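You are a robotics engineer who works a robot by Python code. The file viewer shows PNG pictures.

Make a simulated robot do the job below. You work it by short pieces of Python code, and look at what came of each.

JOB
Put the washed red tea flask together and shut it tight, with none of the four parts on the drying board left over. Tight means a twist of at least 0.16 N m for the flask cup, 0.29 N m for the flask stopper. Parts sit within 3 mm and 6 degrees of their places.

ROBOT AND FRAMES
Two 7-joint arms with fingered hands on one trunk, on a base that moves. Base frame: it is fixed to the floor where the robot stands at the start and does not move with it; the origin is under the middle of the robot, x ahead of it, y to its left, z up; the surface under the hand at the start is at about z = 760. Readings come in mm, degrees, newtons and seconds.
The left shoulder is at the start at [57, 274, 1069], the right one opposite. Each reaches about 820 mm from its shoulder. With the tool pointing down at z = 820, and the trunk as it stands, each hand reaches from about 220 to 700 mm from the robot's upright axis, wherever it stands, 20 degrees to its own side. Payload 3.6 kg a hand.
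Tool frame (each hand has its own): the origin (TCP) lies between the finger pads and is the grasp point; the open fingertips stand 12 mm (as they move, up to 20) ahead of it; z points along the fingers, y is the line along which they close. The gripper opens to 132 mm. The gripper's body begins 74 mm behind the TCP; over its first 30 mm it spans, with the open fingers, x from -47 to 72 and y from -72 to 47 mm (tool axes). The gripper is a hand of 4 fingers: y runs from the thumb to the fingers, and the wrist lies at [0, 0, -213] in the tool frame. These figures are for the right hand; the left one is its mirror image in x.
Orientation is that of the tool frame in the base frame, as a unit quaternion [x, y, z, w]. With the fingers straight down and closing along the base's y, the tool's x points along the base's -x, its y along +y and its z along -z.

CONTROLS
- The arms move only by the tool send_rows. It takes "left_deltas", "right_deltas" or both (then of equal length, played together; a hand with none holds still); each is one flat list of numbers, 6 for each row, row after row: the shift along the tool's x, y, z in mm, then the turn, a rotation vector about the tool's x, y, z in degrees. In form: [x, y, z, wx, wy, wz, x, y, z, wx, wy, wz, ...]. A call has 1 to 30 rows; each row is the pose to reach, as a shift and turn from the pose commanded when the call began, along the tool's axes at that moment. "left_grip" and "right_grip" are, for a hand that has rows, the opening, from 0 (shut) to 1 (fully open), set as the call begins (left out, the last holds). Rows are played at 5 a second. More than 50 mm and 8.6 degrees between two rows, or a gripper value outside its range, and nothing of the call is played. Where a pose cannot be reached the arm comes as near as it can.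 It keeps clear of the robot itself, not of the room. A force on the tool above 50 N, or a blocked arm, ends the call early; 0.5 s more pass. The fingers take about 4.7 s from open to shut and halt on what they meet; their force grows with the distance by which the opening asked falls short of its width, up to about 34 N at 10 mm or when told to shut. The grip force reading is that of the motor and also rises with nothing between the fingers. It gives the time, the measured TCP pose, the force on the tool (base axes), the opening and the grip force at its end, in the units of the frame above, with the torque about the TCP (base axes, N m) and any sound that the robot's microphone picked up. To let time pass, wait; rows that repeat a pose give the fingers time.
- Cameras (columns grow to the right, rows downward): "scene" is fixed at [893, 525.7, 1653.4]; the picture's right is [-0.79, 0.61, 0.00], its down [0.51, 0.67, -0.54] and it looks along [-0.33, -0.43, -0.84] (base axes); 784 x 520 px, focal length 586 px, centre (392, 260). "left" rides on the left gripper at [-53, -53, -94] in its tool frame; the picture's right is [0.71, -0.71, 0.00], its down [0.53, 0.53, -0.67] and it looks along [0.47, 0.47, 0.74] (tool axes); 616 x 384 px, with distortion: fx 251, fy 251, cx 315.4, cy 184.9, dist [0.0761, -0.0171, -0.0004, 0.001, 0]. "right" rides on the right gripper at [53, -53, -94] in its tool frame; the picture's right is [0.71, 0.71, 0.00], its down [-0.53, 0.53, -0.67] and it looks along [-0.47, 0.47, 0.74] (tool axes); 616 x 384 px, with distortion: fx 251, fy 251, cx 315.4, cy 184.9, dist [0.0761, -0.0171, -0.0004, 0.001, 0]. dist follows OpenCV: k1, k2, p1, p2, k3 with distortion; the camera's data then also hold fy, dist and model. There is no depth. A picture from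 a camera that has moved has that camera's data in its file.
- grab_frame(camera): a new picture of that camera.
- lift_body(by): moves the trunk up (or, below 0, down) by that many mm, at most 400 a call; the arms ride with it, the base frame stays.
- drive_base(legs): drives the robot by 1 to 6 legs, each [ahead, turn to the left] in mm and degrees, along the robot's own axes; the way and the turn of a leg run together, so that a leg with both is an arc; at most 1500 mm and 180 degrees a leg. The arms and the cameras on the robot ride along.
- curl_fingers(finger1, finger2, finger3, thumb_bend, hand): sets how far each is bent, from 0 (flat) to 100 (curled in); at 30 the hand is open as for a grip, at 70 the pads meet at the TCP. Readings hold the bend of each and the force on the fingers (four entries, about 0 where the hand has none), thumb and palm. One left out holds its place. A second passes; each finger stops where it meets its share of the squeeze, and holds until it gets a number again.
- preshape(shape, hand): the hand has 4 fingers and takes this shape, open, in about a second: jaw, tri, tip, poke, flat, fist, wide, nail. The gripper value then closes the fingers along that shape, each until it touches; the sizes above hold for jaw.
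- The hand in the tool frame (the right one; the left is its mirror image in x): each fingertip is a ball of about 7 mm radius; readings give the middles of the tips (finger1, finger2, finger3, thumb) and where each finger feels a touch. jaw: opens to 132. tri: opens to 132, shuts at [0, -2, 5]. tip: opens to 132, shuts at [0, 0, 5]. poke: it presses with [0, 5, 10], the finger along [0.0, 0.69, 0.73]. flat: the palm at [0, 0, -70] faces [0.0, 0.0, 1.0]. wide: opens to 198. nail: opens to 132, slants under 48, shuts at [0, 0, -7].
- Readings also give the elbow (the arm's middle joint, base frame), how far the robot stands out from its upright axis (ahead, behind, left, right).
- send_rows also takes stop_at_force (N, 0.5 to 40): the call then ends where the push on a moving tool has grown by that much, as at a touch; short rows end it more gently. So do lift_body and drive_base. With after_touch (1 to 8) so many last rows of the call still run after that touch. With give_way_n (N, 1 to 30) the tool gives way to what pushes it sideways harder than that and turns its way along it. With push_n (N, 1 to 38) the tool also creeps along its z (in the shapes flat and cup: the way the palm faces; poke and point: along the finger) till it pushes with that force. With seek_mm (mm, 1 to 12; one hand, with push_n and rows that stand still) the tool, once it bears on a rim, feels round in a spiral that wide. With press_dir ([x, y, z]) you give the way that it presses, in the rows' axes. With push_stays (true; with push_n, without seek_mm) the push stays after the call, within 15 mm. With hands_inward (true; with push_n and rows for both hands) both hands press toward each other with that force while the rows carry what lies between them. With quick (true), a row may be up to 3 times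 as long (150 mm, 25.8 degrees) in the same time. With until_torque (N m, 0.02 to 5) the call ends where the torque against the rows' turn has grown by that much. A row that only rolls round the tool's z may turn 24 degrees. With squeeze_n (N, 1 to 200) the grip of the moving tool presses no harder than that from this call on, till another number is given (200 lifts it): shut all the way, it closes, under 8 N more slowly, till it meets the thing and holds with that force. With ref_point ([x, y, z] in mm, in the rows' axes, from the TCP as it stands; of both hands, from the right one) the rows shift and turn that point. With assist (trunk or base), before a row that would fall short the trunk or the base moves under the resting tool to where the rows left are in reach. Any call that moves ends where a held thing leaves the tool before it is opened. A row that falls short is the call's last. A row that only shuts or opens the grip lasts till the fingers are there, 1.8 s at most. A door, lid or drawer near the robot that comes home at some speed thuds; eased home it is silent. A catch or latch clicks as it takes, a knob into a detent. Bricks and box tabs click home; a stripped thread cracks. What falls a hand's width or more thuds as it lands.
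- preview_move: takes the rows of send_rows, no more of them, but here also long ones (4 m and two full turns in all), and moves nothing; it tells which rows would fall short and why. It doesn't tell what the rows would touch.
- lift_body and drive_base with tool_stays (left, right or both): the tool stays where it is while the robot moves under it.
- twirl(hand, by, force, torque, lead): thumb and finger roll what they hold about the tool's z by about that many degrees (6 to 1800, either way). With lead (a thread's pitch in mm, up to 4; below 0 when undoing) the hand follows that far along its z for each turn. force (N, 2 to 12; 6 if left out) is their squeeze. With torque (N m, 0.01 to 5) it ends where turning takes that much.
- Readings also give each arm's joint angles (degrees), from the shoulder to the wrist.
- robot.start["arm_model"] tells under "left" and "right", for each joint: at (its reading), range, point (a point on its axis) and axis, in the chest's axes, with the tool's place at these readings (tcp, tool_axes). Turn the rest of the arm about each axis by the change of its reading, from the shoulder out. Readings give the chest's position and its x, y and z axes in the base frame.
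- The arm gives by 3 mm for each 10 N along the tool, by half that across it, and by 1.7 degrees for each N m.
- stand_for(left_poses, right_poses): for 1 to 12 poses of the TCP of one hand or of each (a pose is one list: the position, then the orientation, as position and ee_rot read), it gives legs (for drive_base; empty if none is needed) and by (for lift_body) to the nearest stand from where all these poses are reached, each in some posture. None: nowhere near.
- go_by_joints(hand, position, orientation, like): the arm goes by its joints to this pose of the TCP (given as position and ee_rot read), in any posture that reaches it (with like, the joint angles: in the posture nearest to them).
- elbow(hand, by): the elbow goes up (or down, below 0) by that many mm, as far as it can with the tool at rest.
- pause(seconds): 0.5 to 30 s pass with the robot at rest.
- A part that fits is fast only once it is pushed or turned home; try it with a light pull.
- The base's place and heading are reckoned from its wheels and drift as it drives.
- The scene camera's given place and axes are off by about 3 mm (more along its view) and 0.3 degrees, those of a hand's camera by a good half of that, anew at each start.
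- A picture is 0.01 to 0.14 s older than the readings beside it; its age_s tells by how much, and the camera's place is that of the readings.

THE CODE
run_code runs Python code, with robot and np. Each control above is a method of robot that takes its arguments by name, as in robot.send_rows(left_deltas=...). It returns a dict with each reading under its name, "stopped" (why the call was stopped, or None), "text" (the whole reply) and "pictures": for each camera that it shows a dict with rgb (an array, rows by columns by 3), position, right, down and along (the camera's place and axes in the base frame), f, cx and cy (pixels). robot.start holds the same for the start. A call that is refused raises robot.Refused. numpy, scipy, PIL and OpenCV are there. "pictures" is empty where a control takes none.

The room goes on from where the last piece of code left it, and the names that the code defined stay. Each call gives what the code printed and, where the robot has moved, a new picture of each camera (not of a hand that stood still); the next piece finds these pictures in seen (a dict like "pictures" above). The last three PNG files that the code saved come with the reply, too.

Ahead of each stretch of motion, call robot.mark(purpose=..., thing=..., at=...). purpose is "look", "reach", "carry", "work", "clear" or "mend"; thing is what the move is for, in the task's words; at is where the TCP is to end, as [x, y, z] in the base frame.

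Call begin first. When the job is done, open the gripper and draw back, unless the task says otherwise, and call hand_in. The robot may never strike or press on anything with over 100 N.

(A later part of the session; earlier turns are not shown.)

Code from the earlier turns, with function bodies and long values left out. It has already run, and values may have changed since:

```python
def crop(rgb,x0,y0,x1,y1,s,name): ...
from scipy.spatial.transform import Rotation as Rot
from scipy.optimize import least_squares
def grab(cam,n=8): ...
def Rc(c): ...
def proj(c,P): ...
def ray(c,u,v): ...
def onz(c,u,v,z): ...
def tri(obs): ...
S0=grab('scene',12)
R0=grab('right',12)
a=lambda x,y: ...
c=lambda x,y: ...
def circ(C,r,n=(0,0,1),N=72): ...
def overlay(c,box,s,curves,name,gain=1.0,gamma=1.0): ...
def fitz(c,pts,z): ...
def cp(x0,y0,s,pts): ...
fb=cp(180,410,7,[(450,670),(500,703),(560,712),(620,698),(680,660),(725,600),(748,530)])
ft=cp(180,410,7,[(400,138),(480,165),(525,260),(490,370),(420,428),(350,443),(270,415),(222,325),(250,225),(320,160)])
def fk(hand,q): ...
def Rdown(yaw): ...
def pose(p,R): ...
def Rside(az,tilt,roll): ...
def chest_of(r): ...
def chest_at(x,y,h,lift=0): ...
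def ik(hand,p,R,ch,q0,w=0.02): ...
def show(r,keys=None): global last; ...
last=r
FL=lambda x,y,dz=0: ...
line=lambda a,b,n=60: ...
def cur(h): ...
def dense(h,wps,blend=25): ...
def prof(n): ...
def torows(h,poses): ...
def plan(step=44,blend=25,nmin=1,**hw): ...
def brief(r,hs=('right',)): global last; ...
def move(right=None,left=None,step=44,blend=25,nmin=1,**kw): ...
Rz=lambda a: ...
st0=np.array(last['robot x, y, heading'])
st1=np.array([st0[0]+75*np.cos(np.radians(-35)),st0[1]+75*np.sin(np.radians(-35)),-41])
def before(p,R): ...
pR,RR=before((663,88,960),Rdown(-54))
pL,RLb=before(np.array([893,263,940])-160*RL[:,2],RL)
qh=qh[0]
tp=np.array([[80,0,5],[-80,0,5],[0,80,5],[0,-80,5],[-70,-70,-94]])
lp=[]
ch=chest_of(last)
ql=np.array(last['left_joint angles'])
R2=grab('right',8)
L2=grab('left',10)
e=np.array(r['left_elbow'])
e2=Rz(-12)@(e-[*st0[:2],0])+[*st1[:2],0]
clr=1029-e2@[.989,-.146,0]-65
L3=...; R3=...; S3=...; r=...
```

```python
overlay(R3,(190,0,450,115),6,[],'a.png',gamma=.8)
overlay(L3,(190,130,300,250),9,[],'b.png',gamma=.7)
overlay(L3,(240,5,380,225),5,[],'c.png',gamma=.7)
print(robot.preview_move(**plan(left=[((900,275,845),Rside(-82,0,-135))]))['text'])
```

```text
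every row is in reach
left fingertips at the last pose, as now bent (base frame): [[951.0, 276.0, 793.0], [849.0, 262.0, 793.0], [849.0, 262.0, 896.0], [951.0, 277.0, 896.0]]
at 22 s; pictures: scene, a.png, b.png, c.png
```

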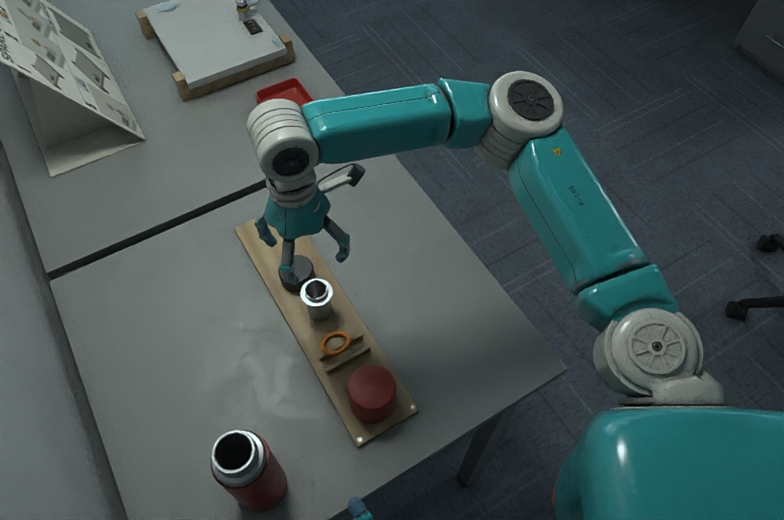

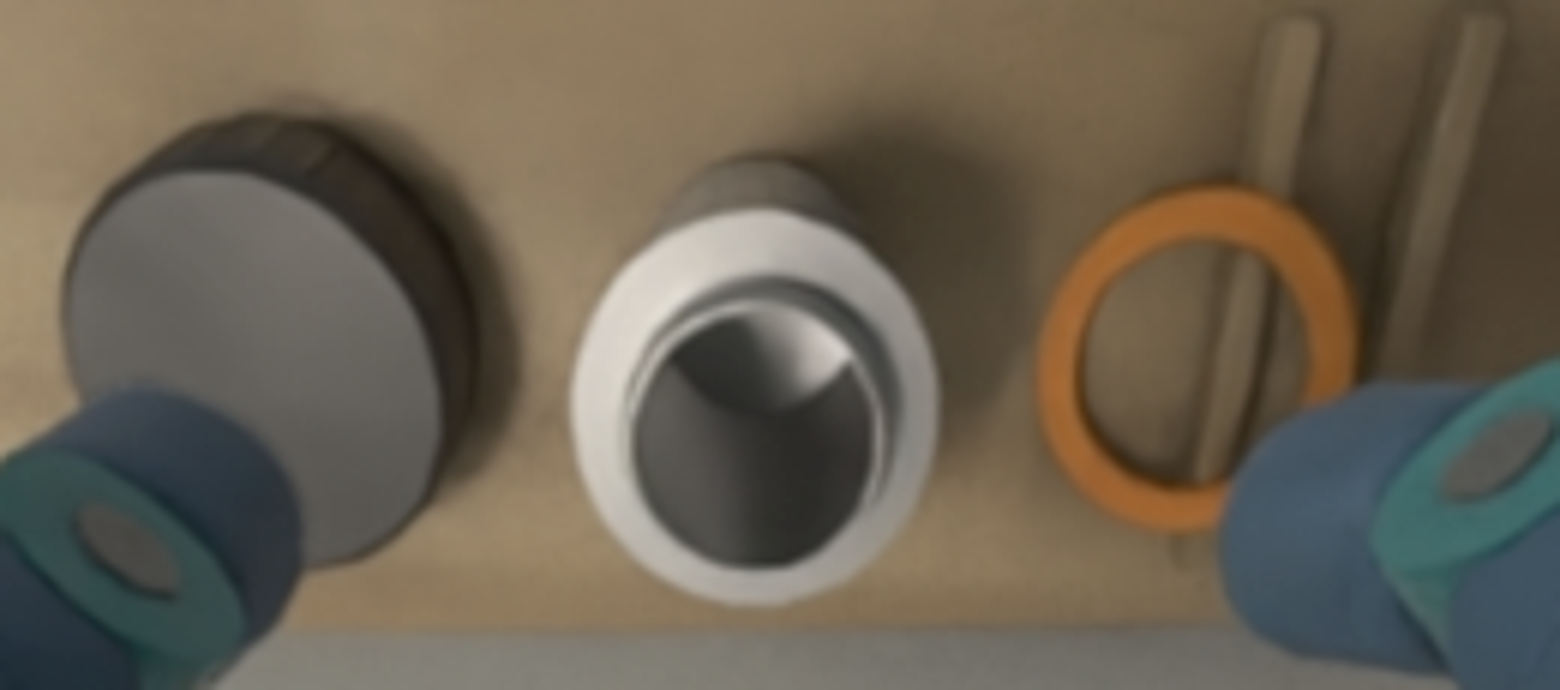

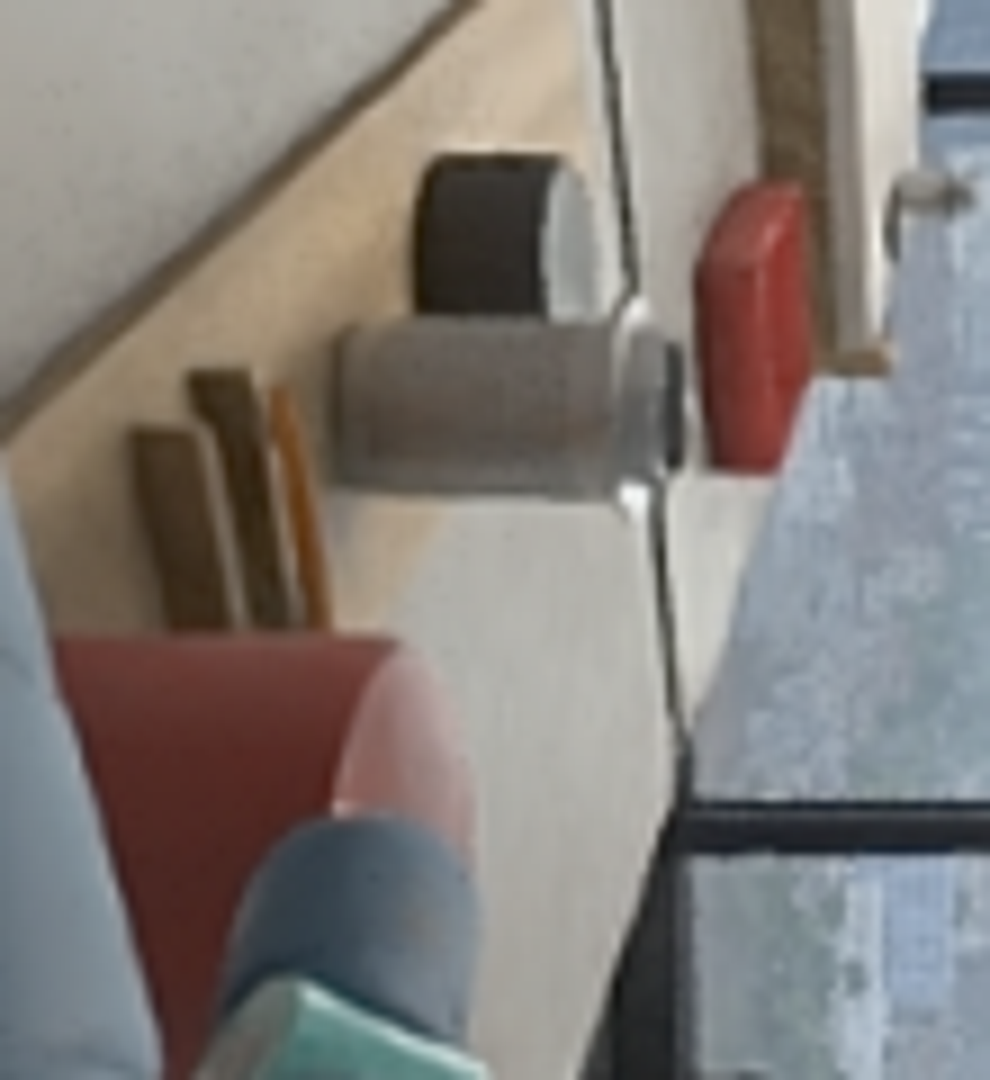

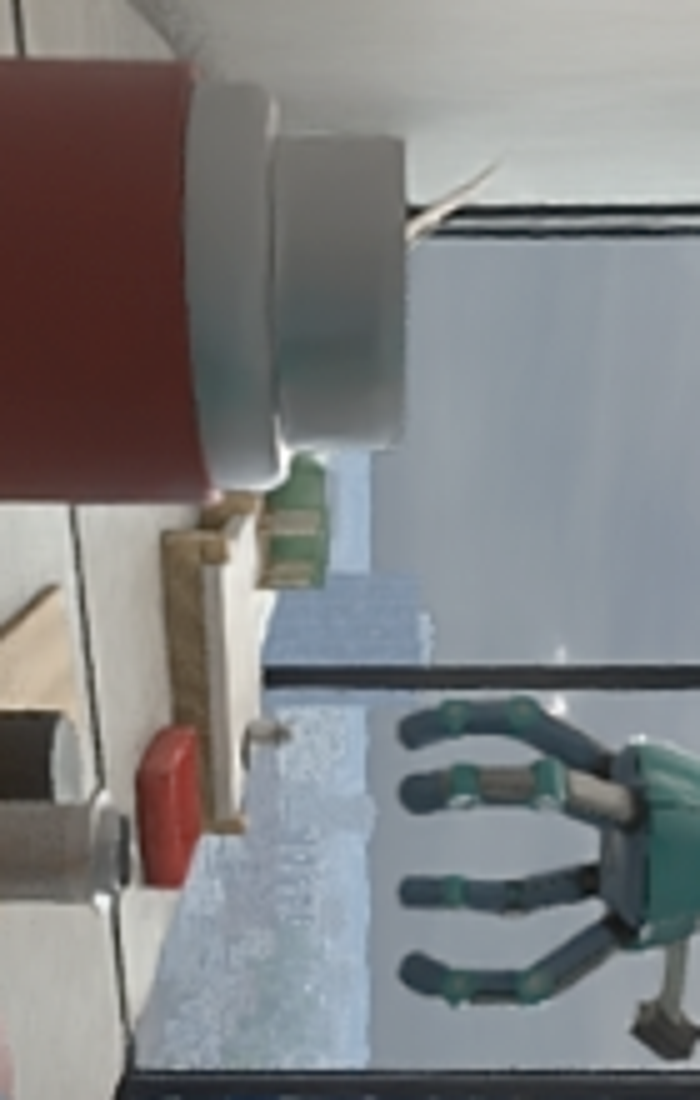

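```python
def tipsw(r,h='right'):
    return np.array(r[h+'_fingertips'])@Rot.from_quat(r[h+'_ee_rot']).as_matrix().T+r[h+'_position']
def ball(c,P,r=7): return circ(P,r,np.array(P)-c['position'],24)
r3=last;T3=tipsw(r3)
overlay(R3,(170,40,470,260),5,[ball(R3,t) for t in T3],'a.png',gamma=.7)
overlay(L3,(305,135,375,215),12,[ball(L3,t) for t in T3],'b.png',gamma=.7)
overlay(S3,(245,205,365,325),8,[],'c.png',gamma=.6)
print(R3['position'],L3['position'])
```

```text
[ 595.1  107.5 1055.9] [935.2 534.7 940.2]
at 22 s; pictures: a.png, b.png, c.png
```

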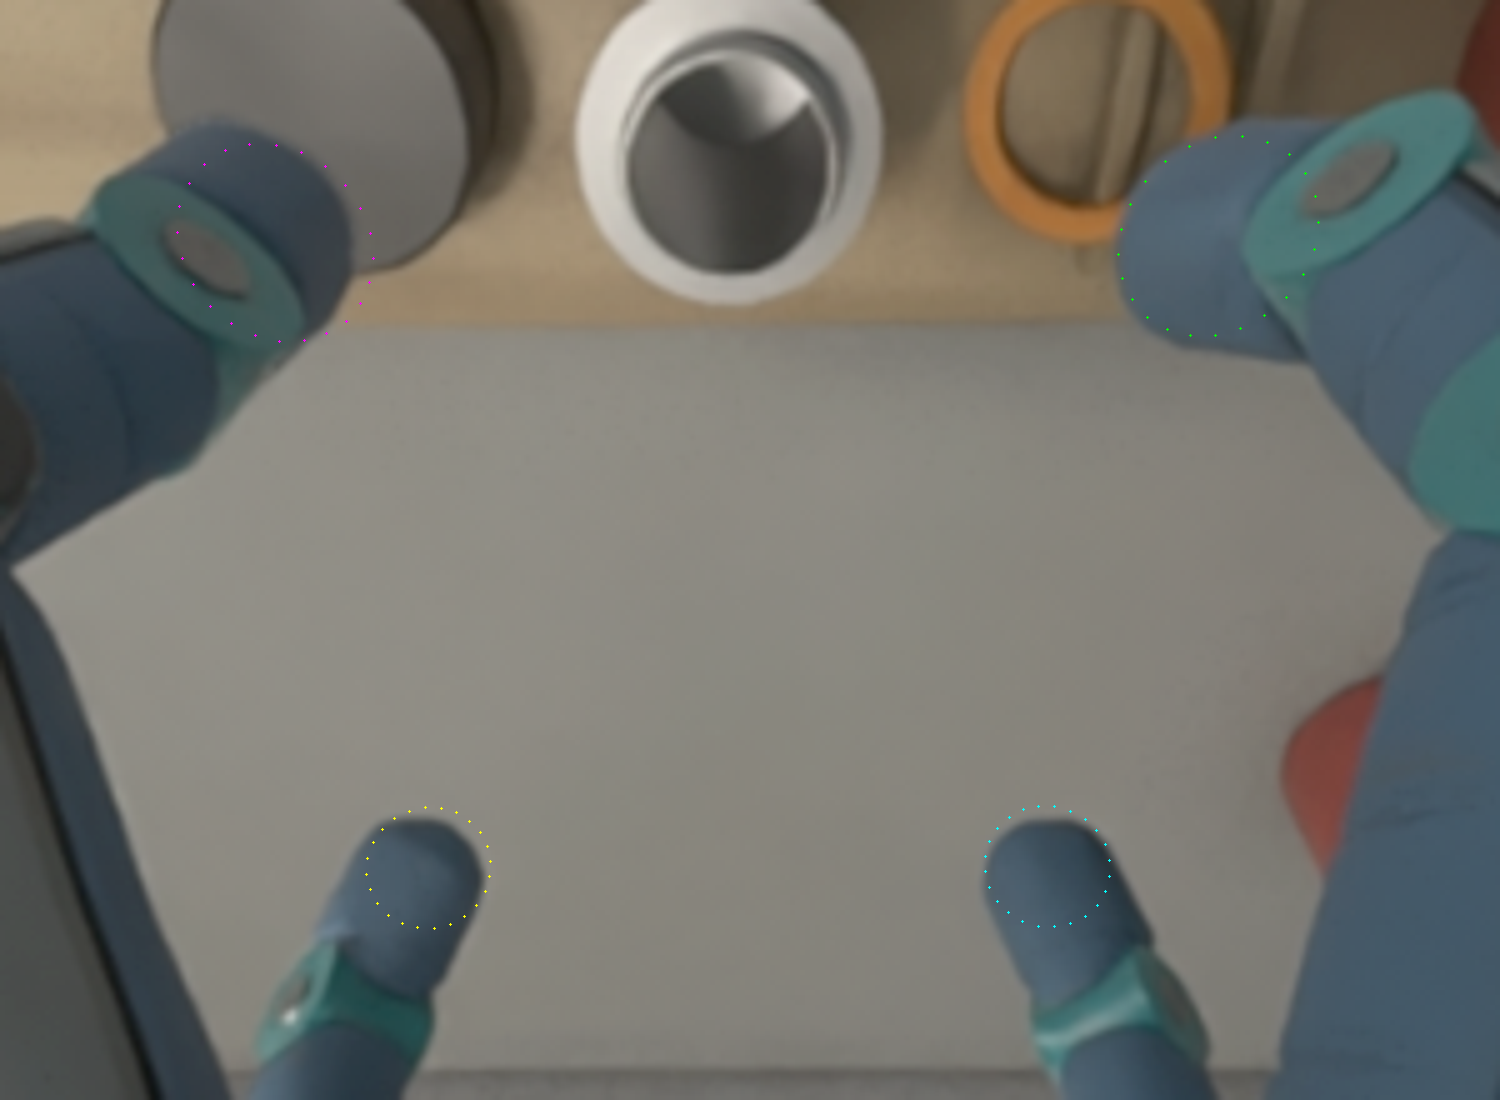

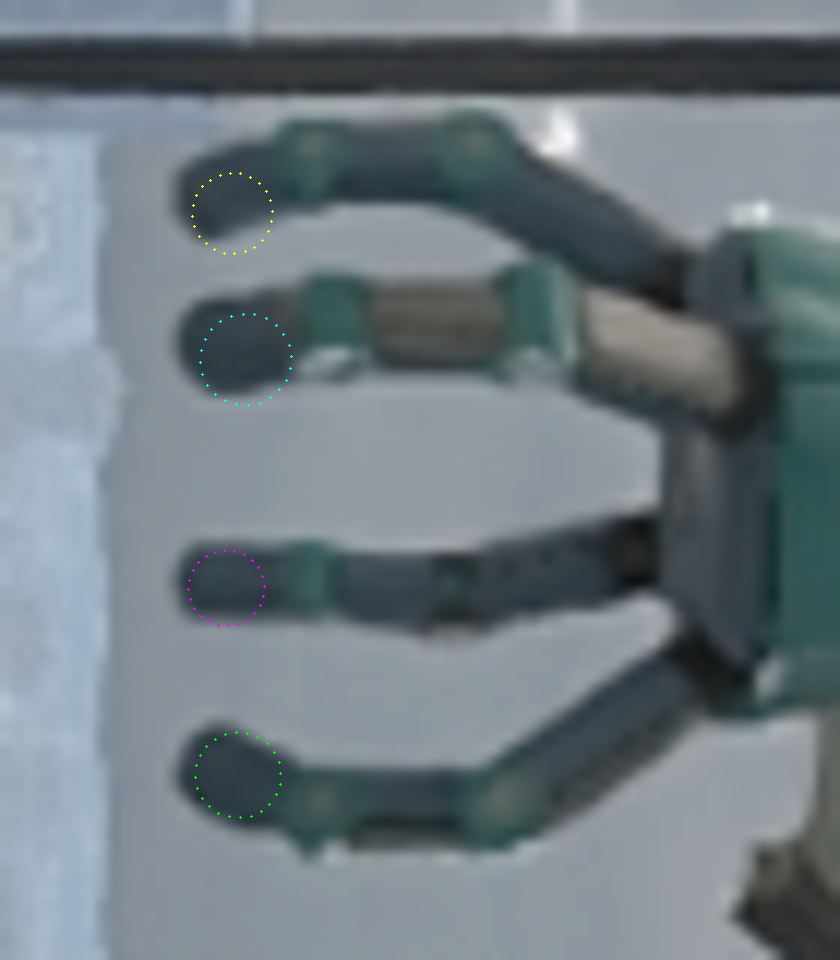

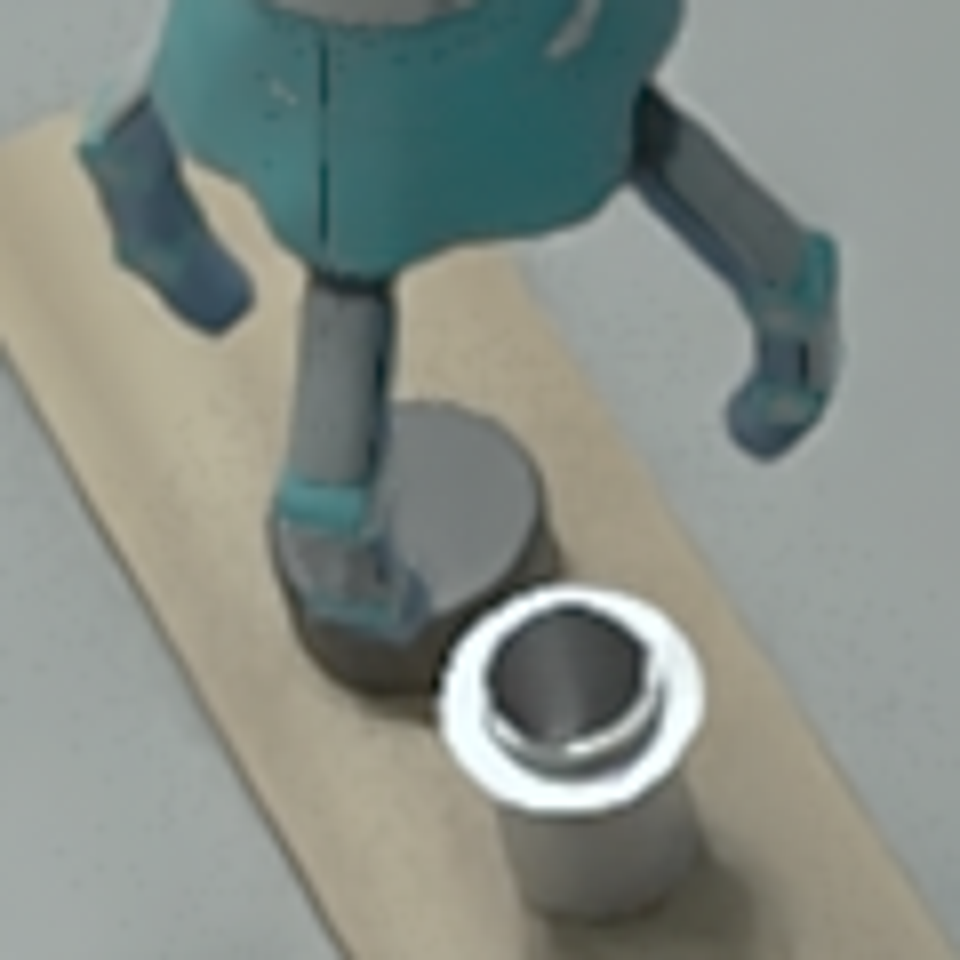

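```python
def adj(c,d):
    o=dict(c);M=Rc(c);o['position']=c['position']+np.array(d[:3])@M
    M2=Rot.from_rotvec(np.radians(d[3:6])).as_matrix()@M;o['right'],o['down'],o['along']=M2;return o
def movec(c,t,yaw,piv=np.array([800,200,0.])):
    o=dict(c);A=Rz(yaw);o['position']=A@(c['position']-piv)+piv+[t[0],t[1],0]
    for k in('right','down','along'):o[k]=A@c[k]
    return o
def dcurve(c,P,uv):
    q=proj(c,P);a=q[:-1];d=q[1:]-a;uv=np.array(uv)
    w=uv[:,None]-a[None];t=np.clip((w*d).sum(2)/((d*d).sum(1)+1e-12),0,1);e=w-t[...,None]*d;D=np.linalg.norm(e,axis=2);i=D.argmin(1);k=np.arange(len(uv))
    return D[k,i]*np.sign(d[i,0]*e[k,i,1]-d[i,1]*e[k,i,0])
def dsil(c,xy,r,uv):
    o=[];v=np.array(xy)-c['position'][:2]
    for u in uv:
        d=ray(c,*u);h=np.linalg.norm(d[:2]);o.append((abs(d[0]*v[1]-d[1]*v[0])/h-r)*c['f']/(np.linalg.norm(v)/h))
    return np.array(o)
def solve(init,fun,loss='soft_l1'):
    ks=list(init);sz=[np.size(init[k]) for k in ks];ix=np.r_[0,np.cumsum(sz)]
    un=lambda x:{k:(x[ix[i]:ix[i+1]] if sz[i]>1 else x[ix[i]]) for i,k in enumerate(ks)}
    r=least_squares(lambda x:np.concatenate([np.ravel(a) for a in fun(un(x))]),np.concatenate([np.ravel(np.array(init[k],float)) for k in ks]),loss=loss,diff_step=None,x_scale=1.0)
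    sd=np.sqrt(np.diag(np.linalg.pinv(r.jac.T@r.jac)))
    return un(r.x),un(sd),r
ra=lambda p:cp(190,0,6,p);lb=lambda p:cp(190,130,9,p);lc=lambda p:cp(240,5,5,p);sc_=lambda p:cp(270,245,11,p);sr=lambda p:cp(300,310,11,p)
O=dict(
 fl_R=ra([(765,209),(860,240),(920,320),(940,410),(915,510),(850,580),(760,605),(670,580),(598,510),(571,410),(595,310),(660,240)]),
 fl_S=sc_([(520,369),(638,407),(691,510),(638,618),(500,672),(382,633),(333,530),(387,422)]),
 fl_L=lb([(636,298),(636,520),(610,400)]),
 ci_R=ra([(755,311),(830,340),(873,440),(835,535),(755,568),(675,535),(636,440),(675,348)]),
 co_R=ra([(757,298),(835,328),(886,440),(626,440),(668,338)]),
 ci_L=lb([(686,400),(660,400)]),
 ci_S=sc_([(517,388),(595,420),(620,480),(585,555),(500,586),(425,558),(393,495),(435,420)]),
 sb_R=ra([(765,153),(705,175),(820,178)]),sb_S=sc_([(440,785),(480,815),(540,827),(610,810),(665,770),(690,710)]),sb_L=lb([(335,400)]),
 ss_L=lb([(480,317),(560,319),(480,494),(560,496)]),
 ro_R=ra([(1215,183),(1300,215),(1350,295),(1359,360),(1175,533),(1100,505),(1050,440),(1038,375),(1065,280),(1130,210)]),
 ri_R=ra([(1205,238),(1270,265),(1305,330),(1180,490),(1115,460),(1076,375),(1095,300),(1145,255)]),
 ri_S=sr([(410,265),(480,280),(513,330),(470,398),(400,438),(335,450),(285,430),(265,385),(290,325),(345,285)]),
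 st_R=ra([(205,170),(300,195),(390,280),(435,370),(438,470),(390,545),(68,320),(85,240),(130,188)]),
 st_S=sc_([(290,110),(410,145),(470,245),(405,355),(260,410),(145,375),(97,280),(160,160)]),st_L=lb([(541,245),(603,245)]),
 sl_R=ra([(275,113),(370,150),(450,250),(475,350)]),sl_L=lb([(416,245)]),sts_L=lb([(490,155)]),
 cu_S=cp(250,230,5,[(610,672),(695,705),(728,785),(690,860),(605,893),(525,860),(490,785),(525,705)]),cu_L=lb([(333,790),(345,725),(370,670),(455,700),(474,790)]),cus_L=lb([(100,637),(330,636)]),
 ft_S=ft,fb_S=fb,fbs_L=lc([(20,59),(170,62),(20,500),(190,502)]),fns_L=lc([(320,135),(390,136),(330,449),(380,449)]),ft_L=lc([(406,200),(406,300),(405,400)]),
)
tL=np.array(cp(305,135,12,[(222,769),(226,345),(220,198),(217,580)]));tS=np.array(cp(245,205,8,[(763,424),(392,603),(220,297)]))
tR=proj(R3,T3)+np.array([(0,0),(-2,10),(-8,8),(-18,-5)])/5
def cams(v): return adj(R3,v['dR']),adj(L3,v['dL']),movec(adj(S0,v['dS']),v['od'][:2],v['od'][2])
def fun(v):
    R,L,S=cams(v);s=v['str'];o=[];w=1/.35
    o+=[v['dR']/[1.2,1.2,1.2,.25,.25,.25],v['dL']/[1.5,1.5,1.5,.3,.3,.3],v['dS']/[3,3,5,.3,.3,.3]]
    o+=[(proj(L,T3)-tL)/.5,(proj(S,T3[:3])-tS)/1.,(proj(R,T3)-tR)/2]
    fl=circ([*s,v['zf']],v['rf']);o+=[w*dcurve(R,fl,O['fl_R']),w*.6*dcurve(S,fl,O['fl_S']),w*.6*dcurve(L,fl,O['fl_L'])]
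    ci=circ([*s,v['zc']],v['rci']);o+=[w*dcurve(R,ci,O['ci_R']),w*.6*dcurve(S,ci,O['ci_S']),w*dcurve(L,ci,O['ci_L']),w*dcurve(R,circ([*s,v['zc']],v['rco']),O['co_R'])]
    sb=circ([*s,v['zb']],v['rs']);o+=[w*.5*dcurve(R,sb,O['sb_R']),w*.5*dcurve(S,sb,O['sb_S']),w*dcurve(L,sb,O['sb_L']),w*dsil(L,s,v['rs'],O['ss_L'])]
    n=[*v['rn'],1];o+=[w*dcurve(R,circ(v['ring'],v['ro'],n),O['ro_R']),w*dcurve(R,circ(v['ring'],v['ri'],n),O['ri_R']),w*dcurve(S,circ(v['ring'],v['ri'],n),O['ri_S'])]
    st=circ(v['stp'],v['rst']);o+=[w*dcurve(R,st,O['st_R']),w*dcurve(S,st,O['st_S']),w*dcurve(L,st,O['st_L'])]
    sl=circ([*v['stp'][:2],v['zb']],v['rst2']);o+=[w*dcurve(R,sl,O['sl_R']),w*dcurve(L,sl,O['sl_L']),w*dsil(L,v['stp'][:2],v['rst2'],O['sts_L'])]
    cu=circ(v['cup'],v['rcu']);o+=[w*dcurve(S,cu,O['cu_S']),w*dcurve(L,cu,O['cu_L']),w*dsil(L,v['cup'][:2],v['rcu']+1,O['cus_L'])]
    F=v['fla'];o+=[w*dcurve(S,circ(F,v['rn_']),O['ft_S']),w*dcurve(S,circ([*F[:2],v['zt']],v['rb']),O['fb_S']),w*dsil(L,F[:2],v['rb'],O['fbs_L']),w*dsil(L,F[:2],v['rn_'],O['fns_L']),w*(proj(L,F)[0,0]-O['ft_L'][1][0])]
    return o
init=dict(dR=np.zeros(6),dL=np.zeros(6),dS=np.zeros(6),od=[-30,18,-1.5],str=[668,98],zf=835,rf=25.5,zc=843,rci=16,rco=17.5,zb=770,rs=20.5,ring=[686,170,786],rn=[0,-.35],ro=26,ri=19,stp=[660,18,800],rst=28,rst2=29,cup=[697,280,832],rcu=34.3,fla=[900,277,943],rn_=25.5,zt=760,rb=35.5)
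V,SD,res=solve(init,fun)
for k in V: print(k,np.round(V[k],2),np.round(SD[k],2))
print(np.sqrt(np.mean(res.fun**2)))
```

```text
dR [ 0.58 -0.67  1.38 -0.03  0.09  0.09] [0.64 0.6  0.92 0.18 0.21 0.21]
dL [ 1.51  0.55  0.03  0.11 -0.16 -0.1 ] [1.76 1.34 1.38 0.15 0.2  0.18]
dS [ 0.    0.5   2.36  0.02 -0.07  0.04] [3.   2.94 3.37 0.17 0.22 0.27]
od [-32.58  16.26  -1.57] [3.99 5.04 0.36]
str [666.64  96.69] [0.54 0.61]
zf 830.67 0.86
rf 25.74 0.15
zc 839.32 0.78
rci 16.28 0.13
rco 17.7 0.16
zb 769.74 1.07
rs 19.99 0.3
ring [684.91 166.35 782.25] [0.63 0.73 1.12]
rn [-0.04 -0.5 ] [0.03 0.03]
ro 26.01 0.25
ri 18.91 0.19
stp [660.09  18.92 799.99] [0.68 0.98 1.3 ]
rst 28.24 0.23
rst2 29.97 0.5
cup [694.81 277.6  831.4 ] [0.85 0.93 0.96]
rcu 34.34 0.26
fla [895.87 275.37 947.09] [0.87 1.31 1.05]
rn_ 25.35 0.14
zt 763.95 3.29
rb 35.35 0.25
0.7338372418236773
at 22 s; pictures: none, as the robot has not moved
```

```python
robot.mark(purpose='reach',thing='tea strainer',at=[666.6,96.7,843])
r=move(right=[((666.6,96.7,862),Rdown(-54))],step=22,right_grip=0.345)
r4=last;R4=grab('right',8);L4=grab('left',8)
cR=lambda c:adj(c,V['dR']);cL=lambda c:adj(c,V['dL']);cS=lambda c:movec(adj(c,V['dS']),V['od'][:2],V['od'][2])
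def STR(x,y,zf): return [circ((x,y,zf),25.7),circ((x,y,zf+8.6),16.3),circ((x,y,zf-61),20)]
overlay(cR(R4),(215,50,415,230),5,STR(*V['str'],V['zf'])+[ball(R4,t) for t in tipsw(last)],'a.png',gamma=.8)
overlay(cL(L4),(215,135,335,215),9,STR(*V['str'],V['zf'])+[ball(L4,t) for t in tipsw(last)],'b.png',gamma=.7)
```

```text
t 24.1 stopped: None {"right joints allow a turn about the tool's z of": [220.0, -120.0]}
  right p [667.2, 96.3, 862.2] z [0.0, 0.0, -1.0] yaw -54.0 F [-0.3, -0.1, -0.7] T [-0.03, -0.02, 0.01] open 45.1 gf 0.1 ff [0.1, 0.1, 0.0, 0.0, 0.0, 0.1]
    tips [[28.6, 0.3, 5.5], [-0.1, 29.3, 4.8], [-28.6, -0.1, 5.0], [-0.9, -30.0, 5.1]] q [73.4, 87.9, -69.7, 94.9, 98.8, -83.9, -52.9]
at 24 s; pictures: scene, right, a.png, b.png
```

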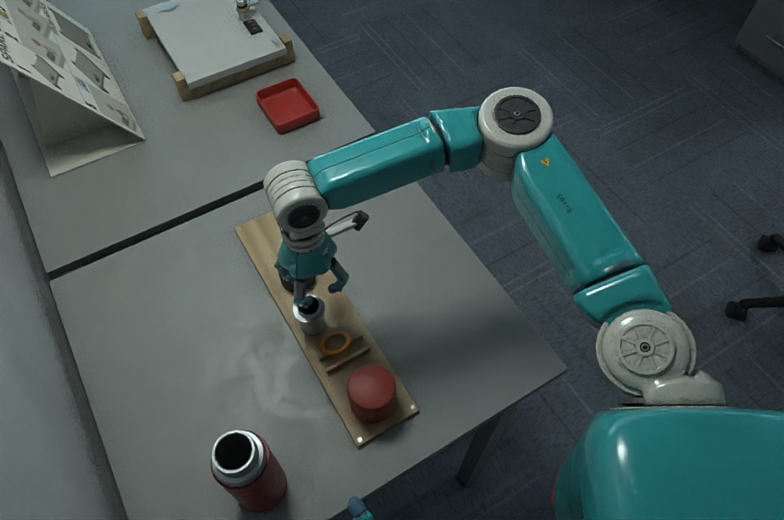

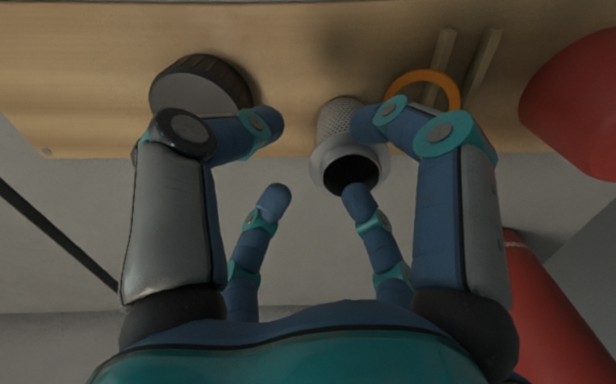

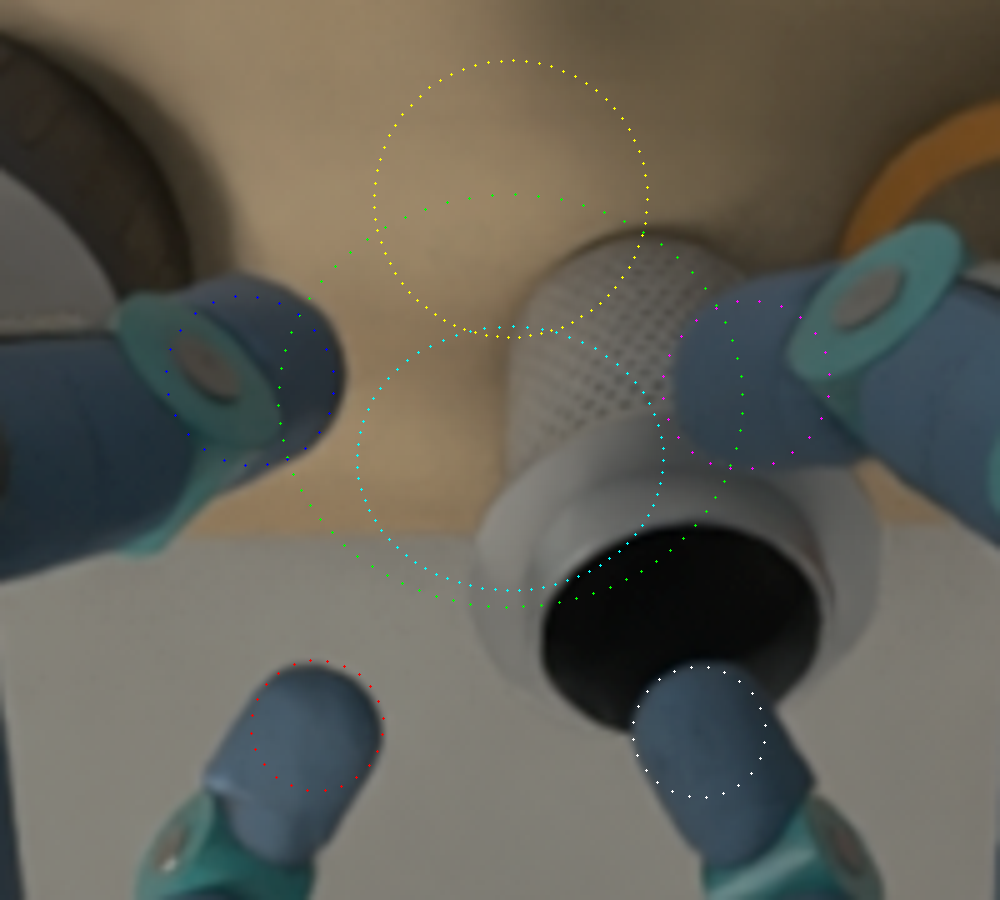

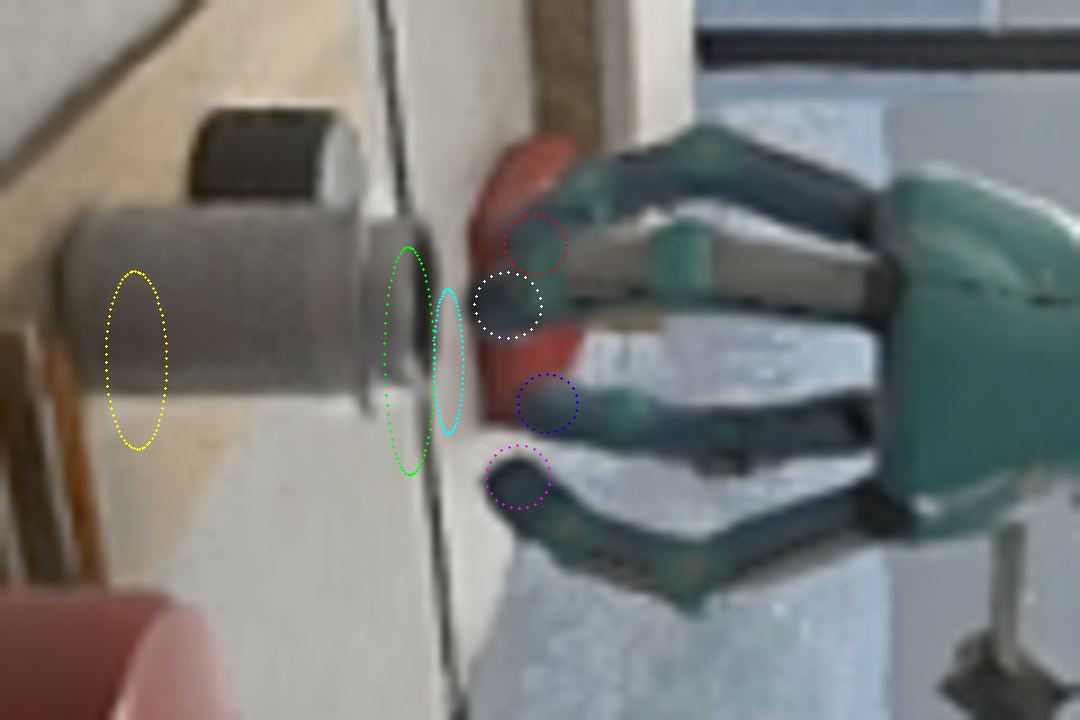

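```python
print(r4['text'][-300:])
R4b=grab('right',8);S4=grab('scene',8);L4b=grab('left',8)
print('change since',np.abs(R4b['rgb'].astype(int)-R4['rgb']).max())
Rr,Ll,Ss=cR(R4b),cL(L4b),cS(S4)
a4=lambda p:cp(215,50,5,p);b4=lambda p:cp(215,135,9,p)
def fun(v):
    s=v['s'];return [dcurve(Rr,circ([*s,v['zf']+8.6],16.3),a4([(541,635),(570,568),(630,532),(700,524),(770,550),(812,595),(820,640),(795,690),(570,695),(620,728)])),
      dcurve(Rr,circ([*s,v['zf']],25.7),a4([(475,560),(500,490),(560,440),(640,412),(880,560)])),
      dcurve(Rr,circ([*s,v['zb']],20),a4([(650,231),(580,250),(530,300),(720,252)])),
      dsil(Ll,s,20,b4([(130,208),(280,206),(150,394),(300,394)])),dcurve(Ll,circ([*s,v['zb']],20),b4([(60,290)])),dcurve(Ll,circ([*s,v['zf']+8.6],16.3),b4([(408,290),(437,290)]))]
v4,sd,res=solve(dict(s=[694,114],zf=831,zb=770),fun);print(v4,sd,res.fun.round(1))
RING=lambda C,n:[circ(C,26,n),circ(C,18.9,n)]
oth=RING(V['ring'],[*V['rn'],1])+[circ(V['stp'],28.2),circ([*V['stp'][:2],769.7],30),circ(V['cup'],34.3)]
overlay(Rr,(130,15,616,215),3,STR(*v4['s'],v4['zf'])+oth,'a.png',gamma=.8)
overlay(Ss,(200,240,410,520),4,STR(*v4['s'],v4['zf'])+oth+[circ(V['fla'],25.35)],'b.png',gamma=.7)
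overlay(Rr,(370,20,510,130),8,oth[:2],'c.png',gamma=.7)
```

```text
urn about the tool's z of: [220.0, -120.0]
trunk travel left (down, up): [-319.0, 356.0]
robot x, y, heading: [620.1, 757.9, -40.7]
stands out: [525.0, 260.0, 394.0, 628.0]
chest position: [634.7, 744.4, 1041.9]
chest axes: [[0.7574, -0.6477, -0.0825], [0.6499, 0.76, 0.0], [0.0627, -0.0536, 0.9966]]
change since 9
{'s': array([692.42, 112.98]), 'zf': np.float64(830.9804664175118), 'zb': np.float64(770.3945846480235)} {'s': array([0.5 , 0.28]), 'zf': np.float64(0.7394566117924756), 'zb': np.float64(1.2969954947573588)} [ 0.2  0.6  0.4 -0.2 -1.4 -0.6  0.7  1.4 -0.7  0.1 -1.4  0.5  0.4  0.1
 -1.2  0.1 -0.2 -0.6  0.3 -0.6 -0.3  0.3  0.3  0.1 -0.  -0.3]
at 24 s; pictures: a.png, b.png, c.png
```

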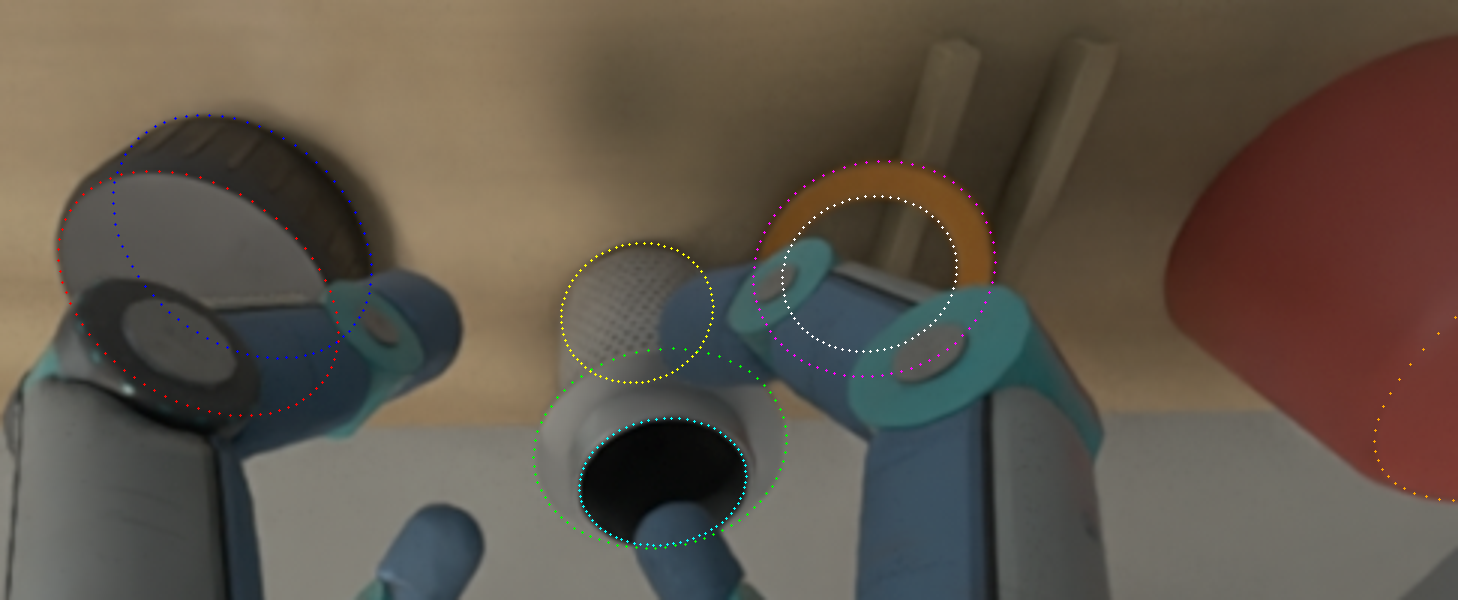

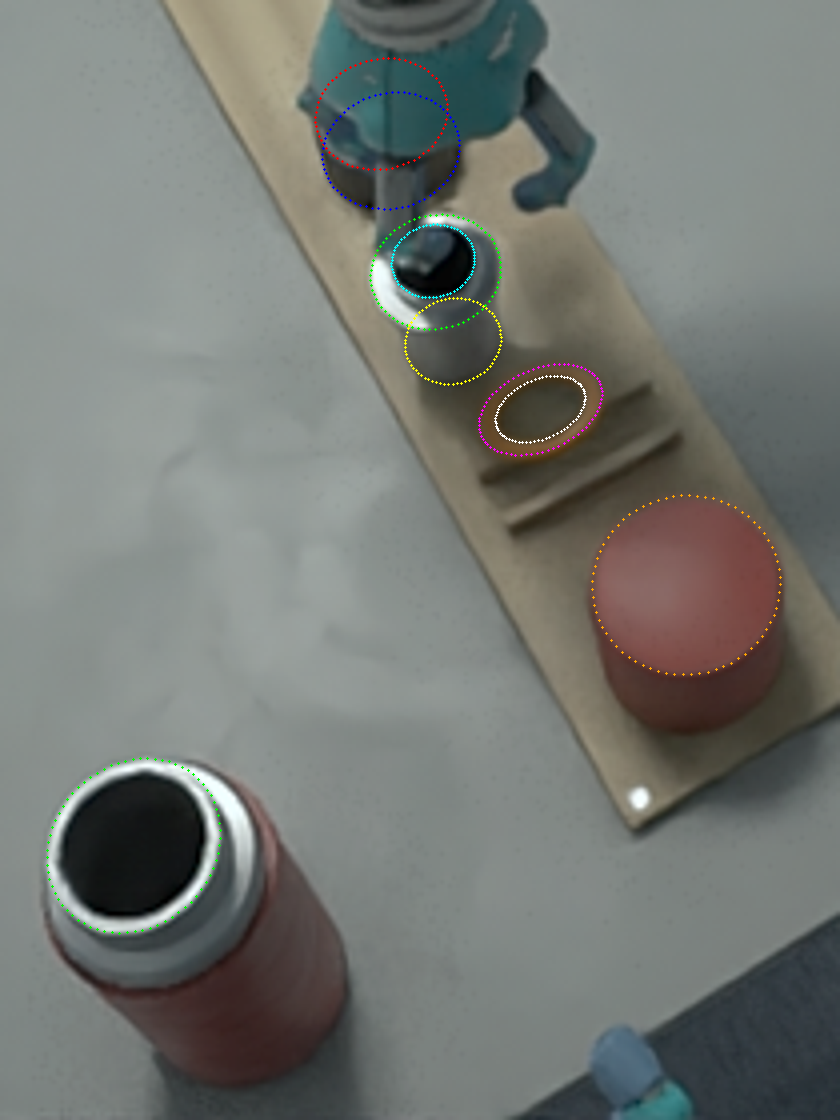

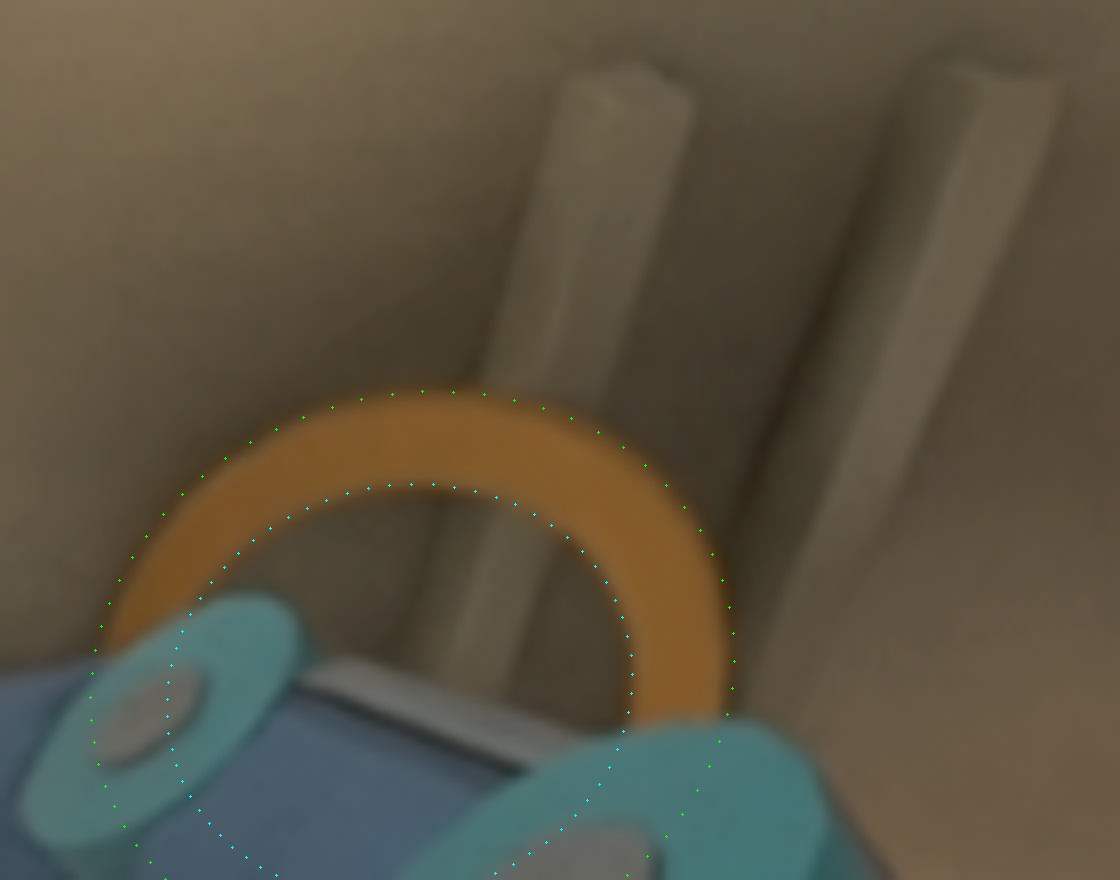

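```python
robot.mark(purpose='reach',thing='tea strainer',at=[692.4,113,843.5])
r=move(right=[((692.4,113,862),Rdown(-54)),((692.4,113,843.5),None)],step=10,blend=6)
R5=grab('right',8);L5=grab('left',8)
overlay(cR(R5),(215,70,415,250),5,STR(*v4['s'],v4['zf'])+[ball(R5,t) for t in tipsw(last)],'a.png',gamma=.8)
overlay(cL(L5),(215,135,335,215),9,STR(*v4['s'],v4['zf'])+[ball(L5,t) for t in tipsw(last)],'b.png',gamma=.7)
```

```text
t 25.8 stopped: None {"right joints allow a turn about the tool's z of": [220.0, -120.0]}
  right p [693.6, 113.4, 844.1] z [0.0, 0.0, -1.0] yaw -54.1 F [0.9, -0.2, 0.2] T [0.02, -0.01, 0.02] open 45.1 gf 0.0 ff [0.1, 0.1, 0.0, 0.0, 0.0, 0.0]
    tips [[28.6, 0.3, 5.5], [-0.1, 29.3, 4.8], [-28.6, -0.1, 5.0], [-0.9, -30.0, 5.1]] q [72.8, 83.9, -69.8, 96.0, 96.7, -82.8, -48.2]
at 26 s; pictures: scene, right, a.png, b.png
```

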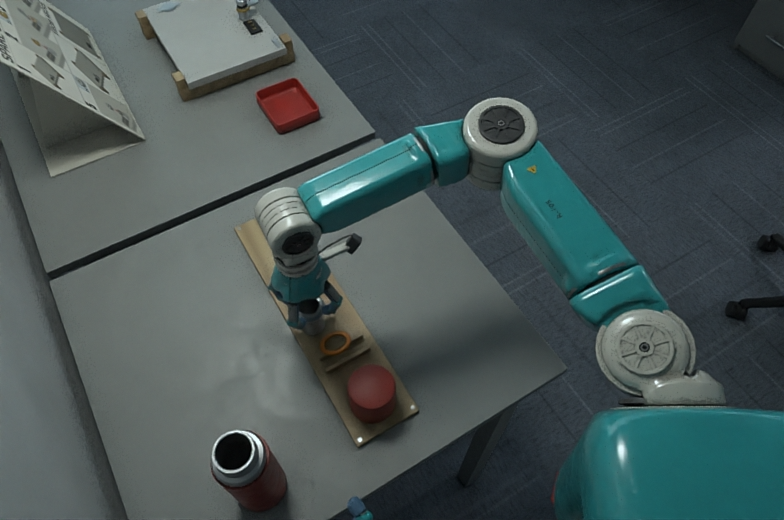

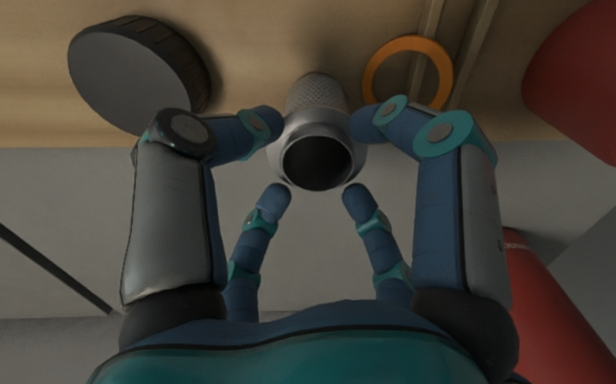

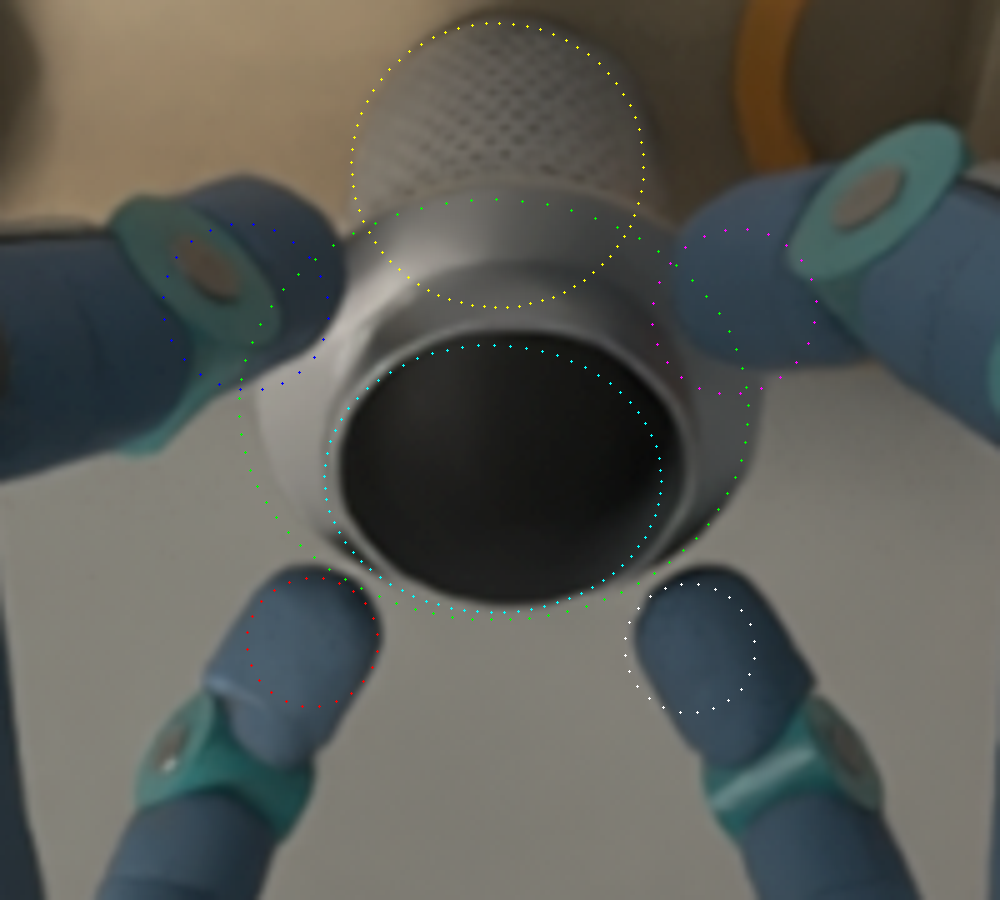

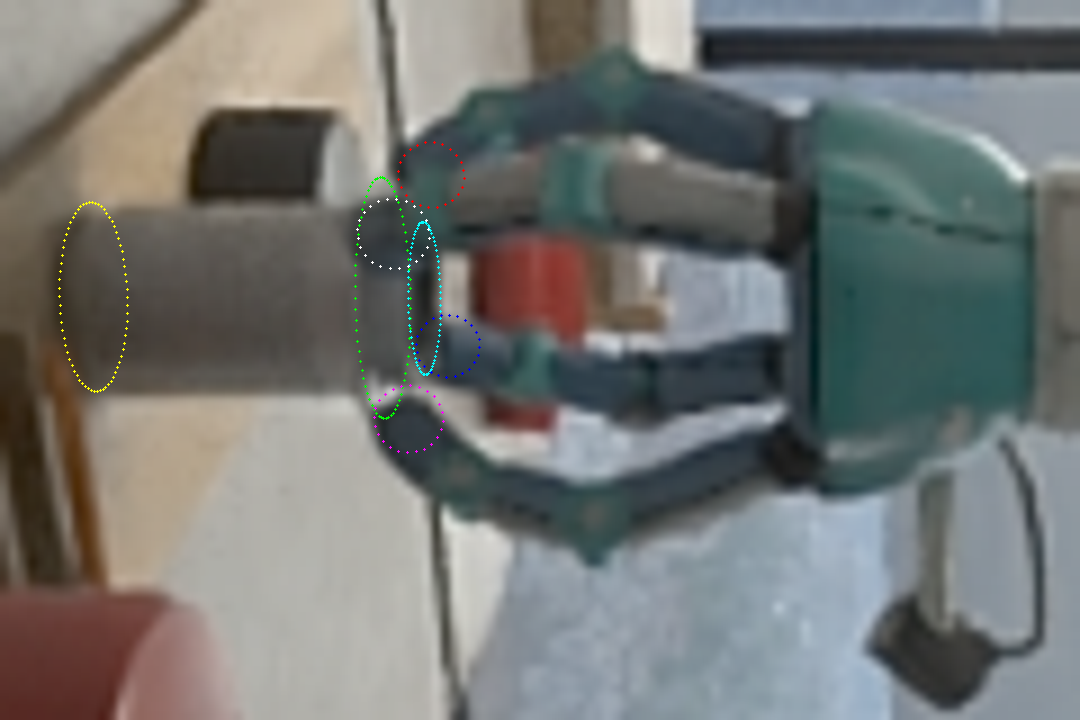

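```python
def cam_in_tool(c,r,h):
    R=Rot.from_quat(r[h+'_ee_rot']).as_matrix();return R.T@(c['position']-r[h+'_position']),Rc(c)@R
r5=last
for c_,r_ in((R0,robot.start),(R3,r3),(R4,r4),(R5,r5)):
    p_,M_=cam_in_tool(c_,r_,'right');print(p_,M_.ravel().round(4).tolist())
r=robot.send_rows(right_deltas=[0,0,1.2,0,0,0]*2,right_grip=0,squeeze_n=10);brief(r)
r6=last;R6=grab('right',8);L6=grab('left',8)
overlay(R6,(215,50,415,230),5,[],'a.png',gamma=.8)
overlay(L6,(215,135,335,215),9,[],'b.png',gamma=.7)
```

```text
[ 53.1 -55.2 -92.9] [0.7079, 0.7063, 0.0001, -0.5259, 0.5271, -0.6675, -0.4715, 0.4724, 0.7446]
[ 51.98 -53.69 -93.35] [0.707, 0.7072, -0.0006, -0.5253, 0.5245, -0.67, -0.4736, 0.474, 0.7423]
[ 52.34 -52.82 -93.5 ] [0.7064, 0.7078, 0.0023, -0.5258, 0.527, -0.6677, -0.4739, 0.4704, 0.7445]
[ 54.52 -54.35 -93.3 ] [0.7073, 0.7068, 0.0005, -0.5251, 0.5261, -0.669, -0.4731, 0.473, 0.7433]
t 26.6 stopped: None {'right_touch': [[26.6, -0.1, 13.0], [-0.9, 25.7, 13.3], [-24.2, -1.2, 12.8], [2.4, -24.0, 11.3]], "right joints allow a turn about the tool's z of": [220.0, -120.0]}
  right p [693.6, 112.7, 842.4] z [0.002, -0.001, -1.0] yaw -54.1 F [-0.2, -0.7, 2.3] T [0.07, 0.01, -0.03] open 34.7 gf 7.1 ff [4.7, 4.4, 4.0, 0.0, 3.0, 0.1]
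    tips [[27.2, -0.4, 4.9], [-0.2, 26.2, 6.8], [-25.2, -0.6, 6.4], [0.2, -23.4, 5.6]] q [74.6, 84.1, -72.1, 95.9, 97.3, -81.9, -48.4]
at 27 s; pictures: scene, right, a.png, b.png
```

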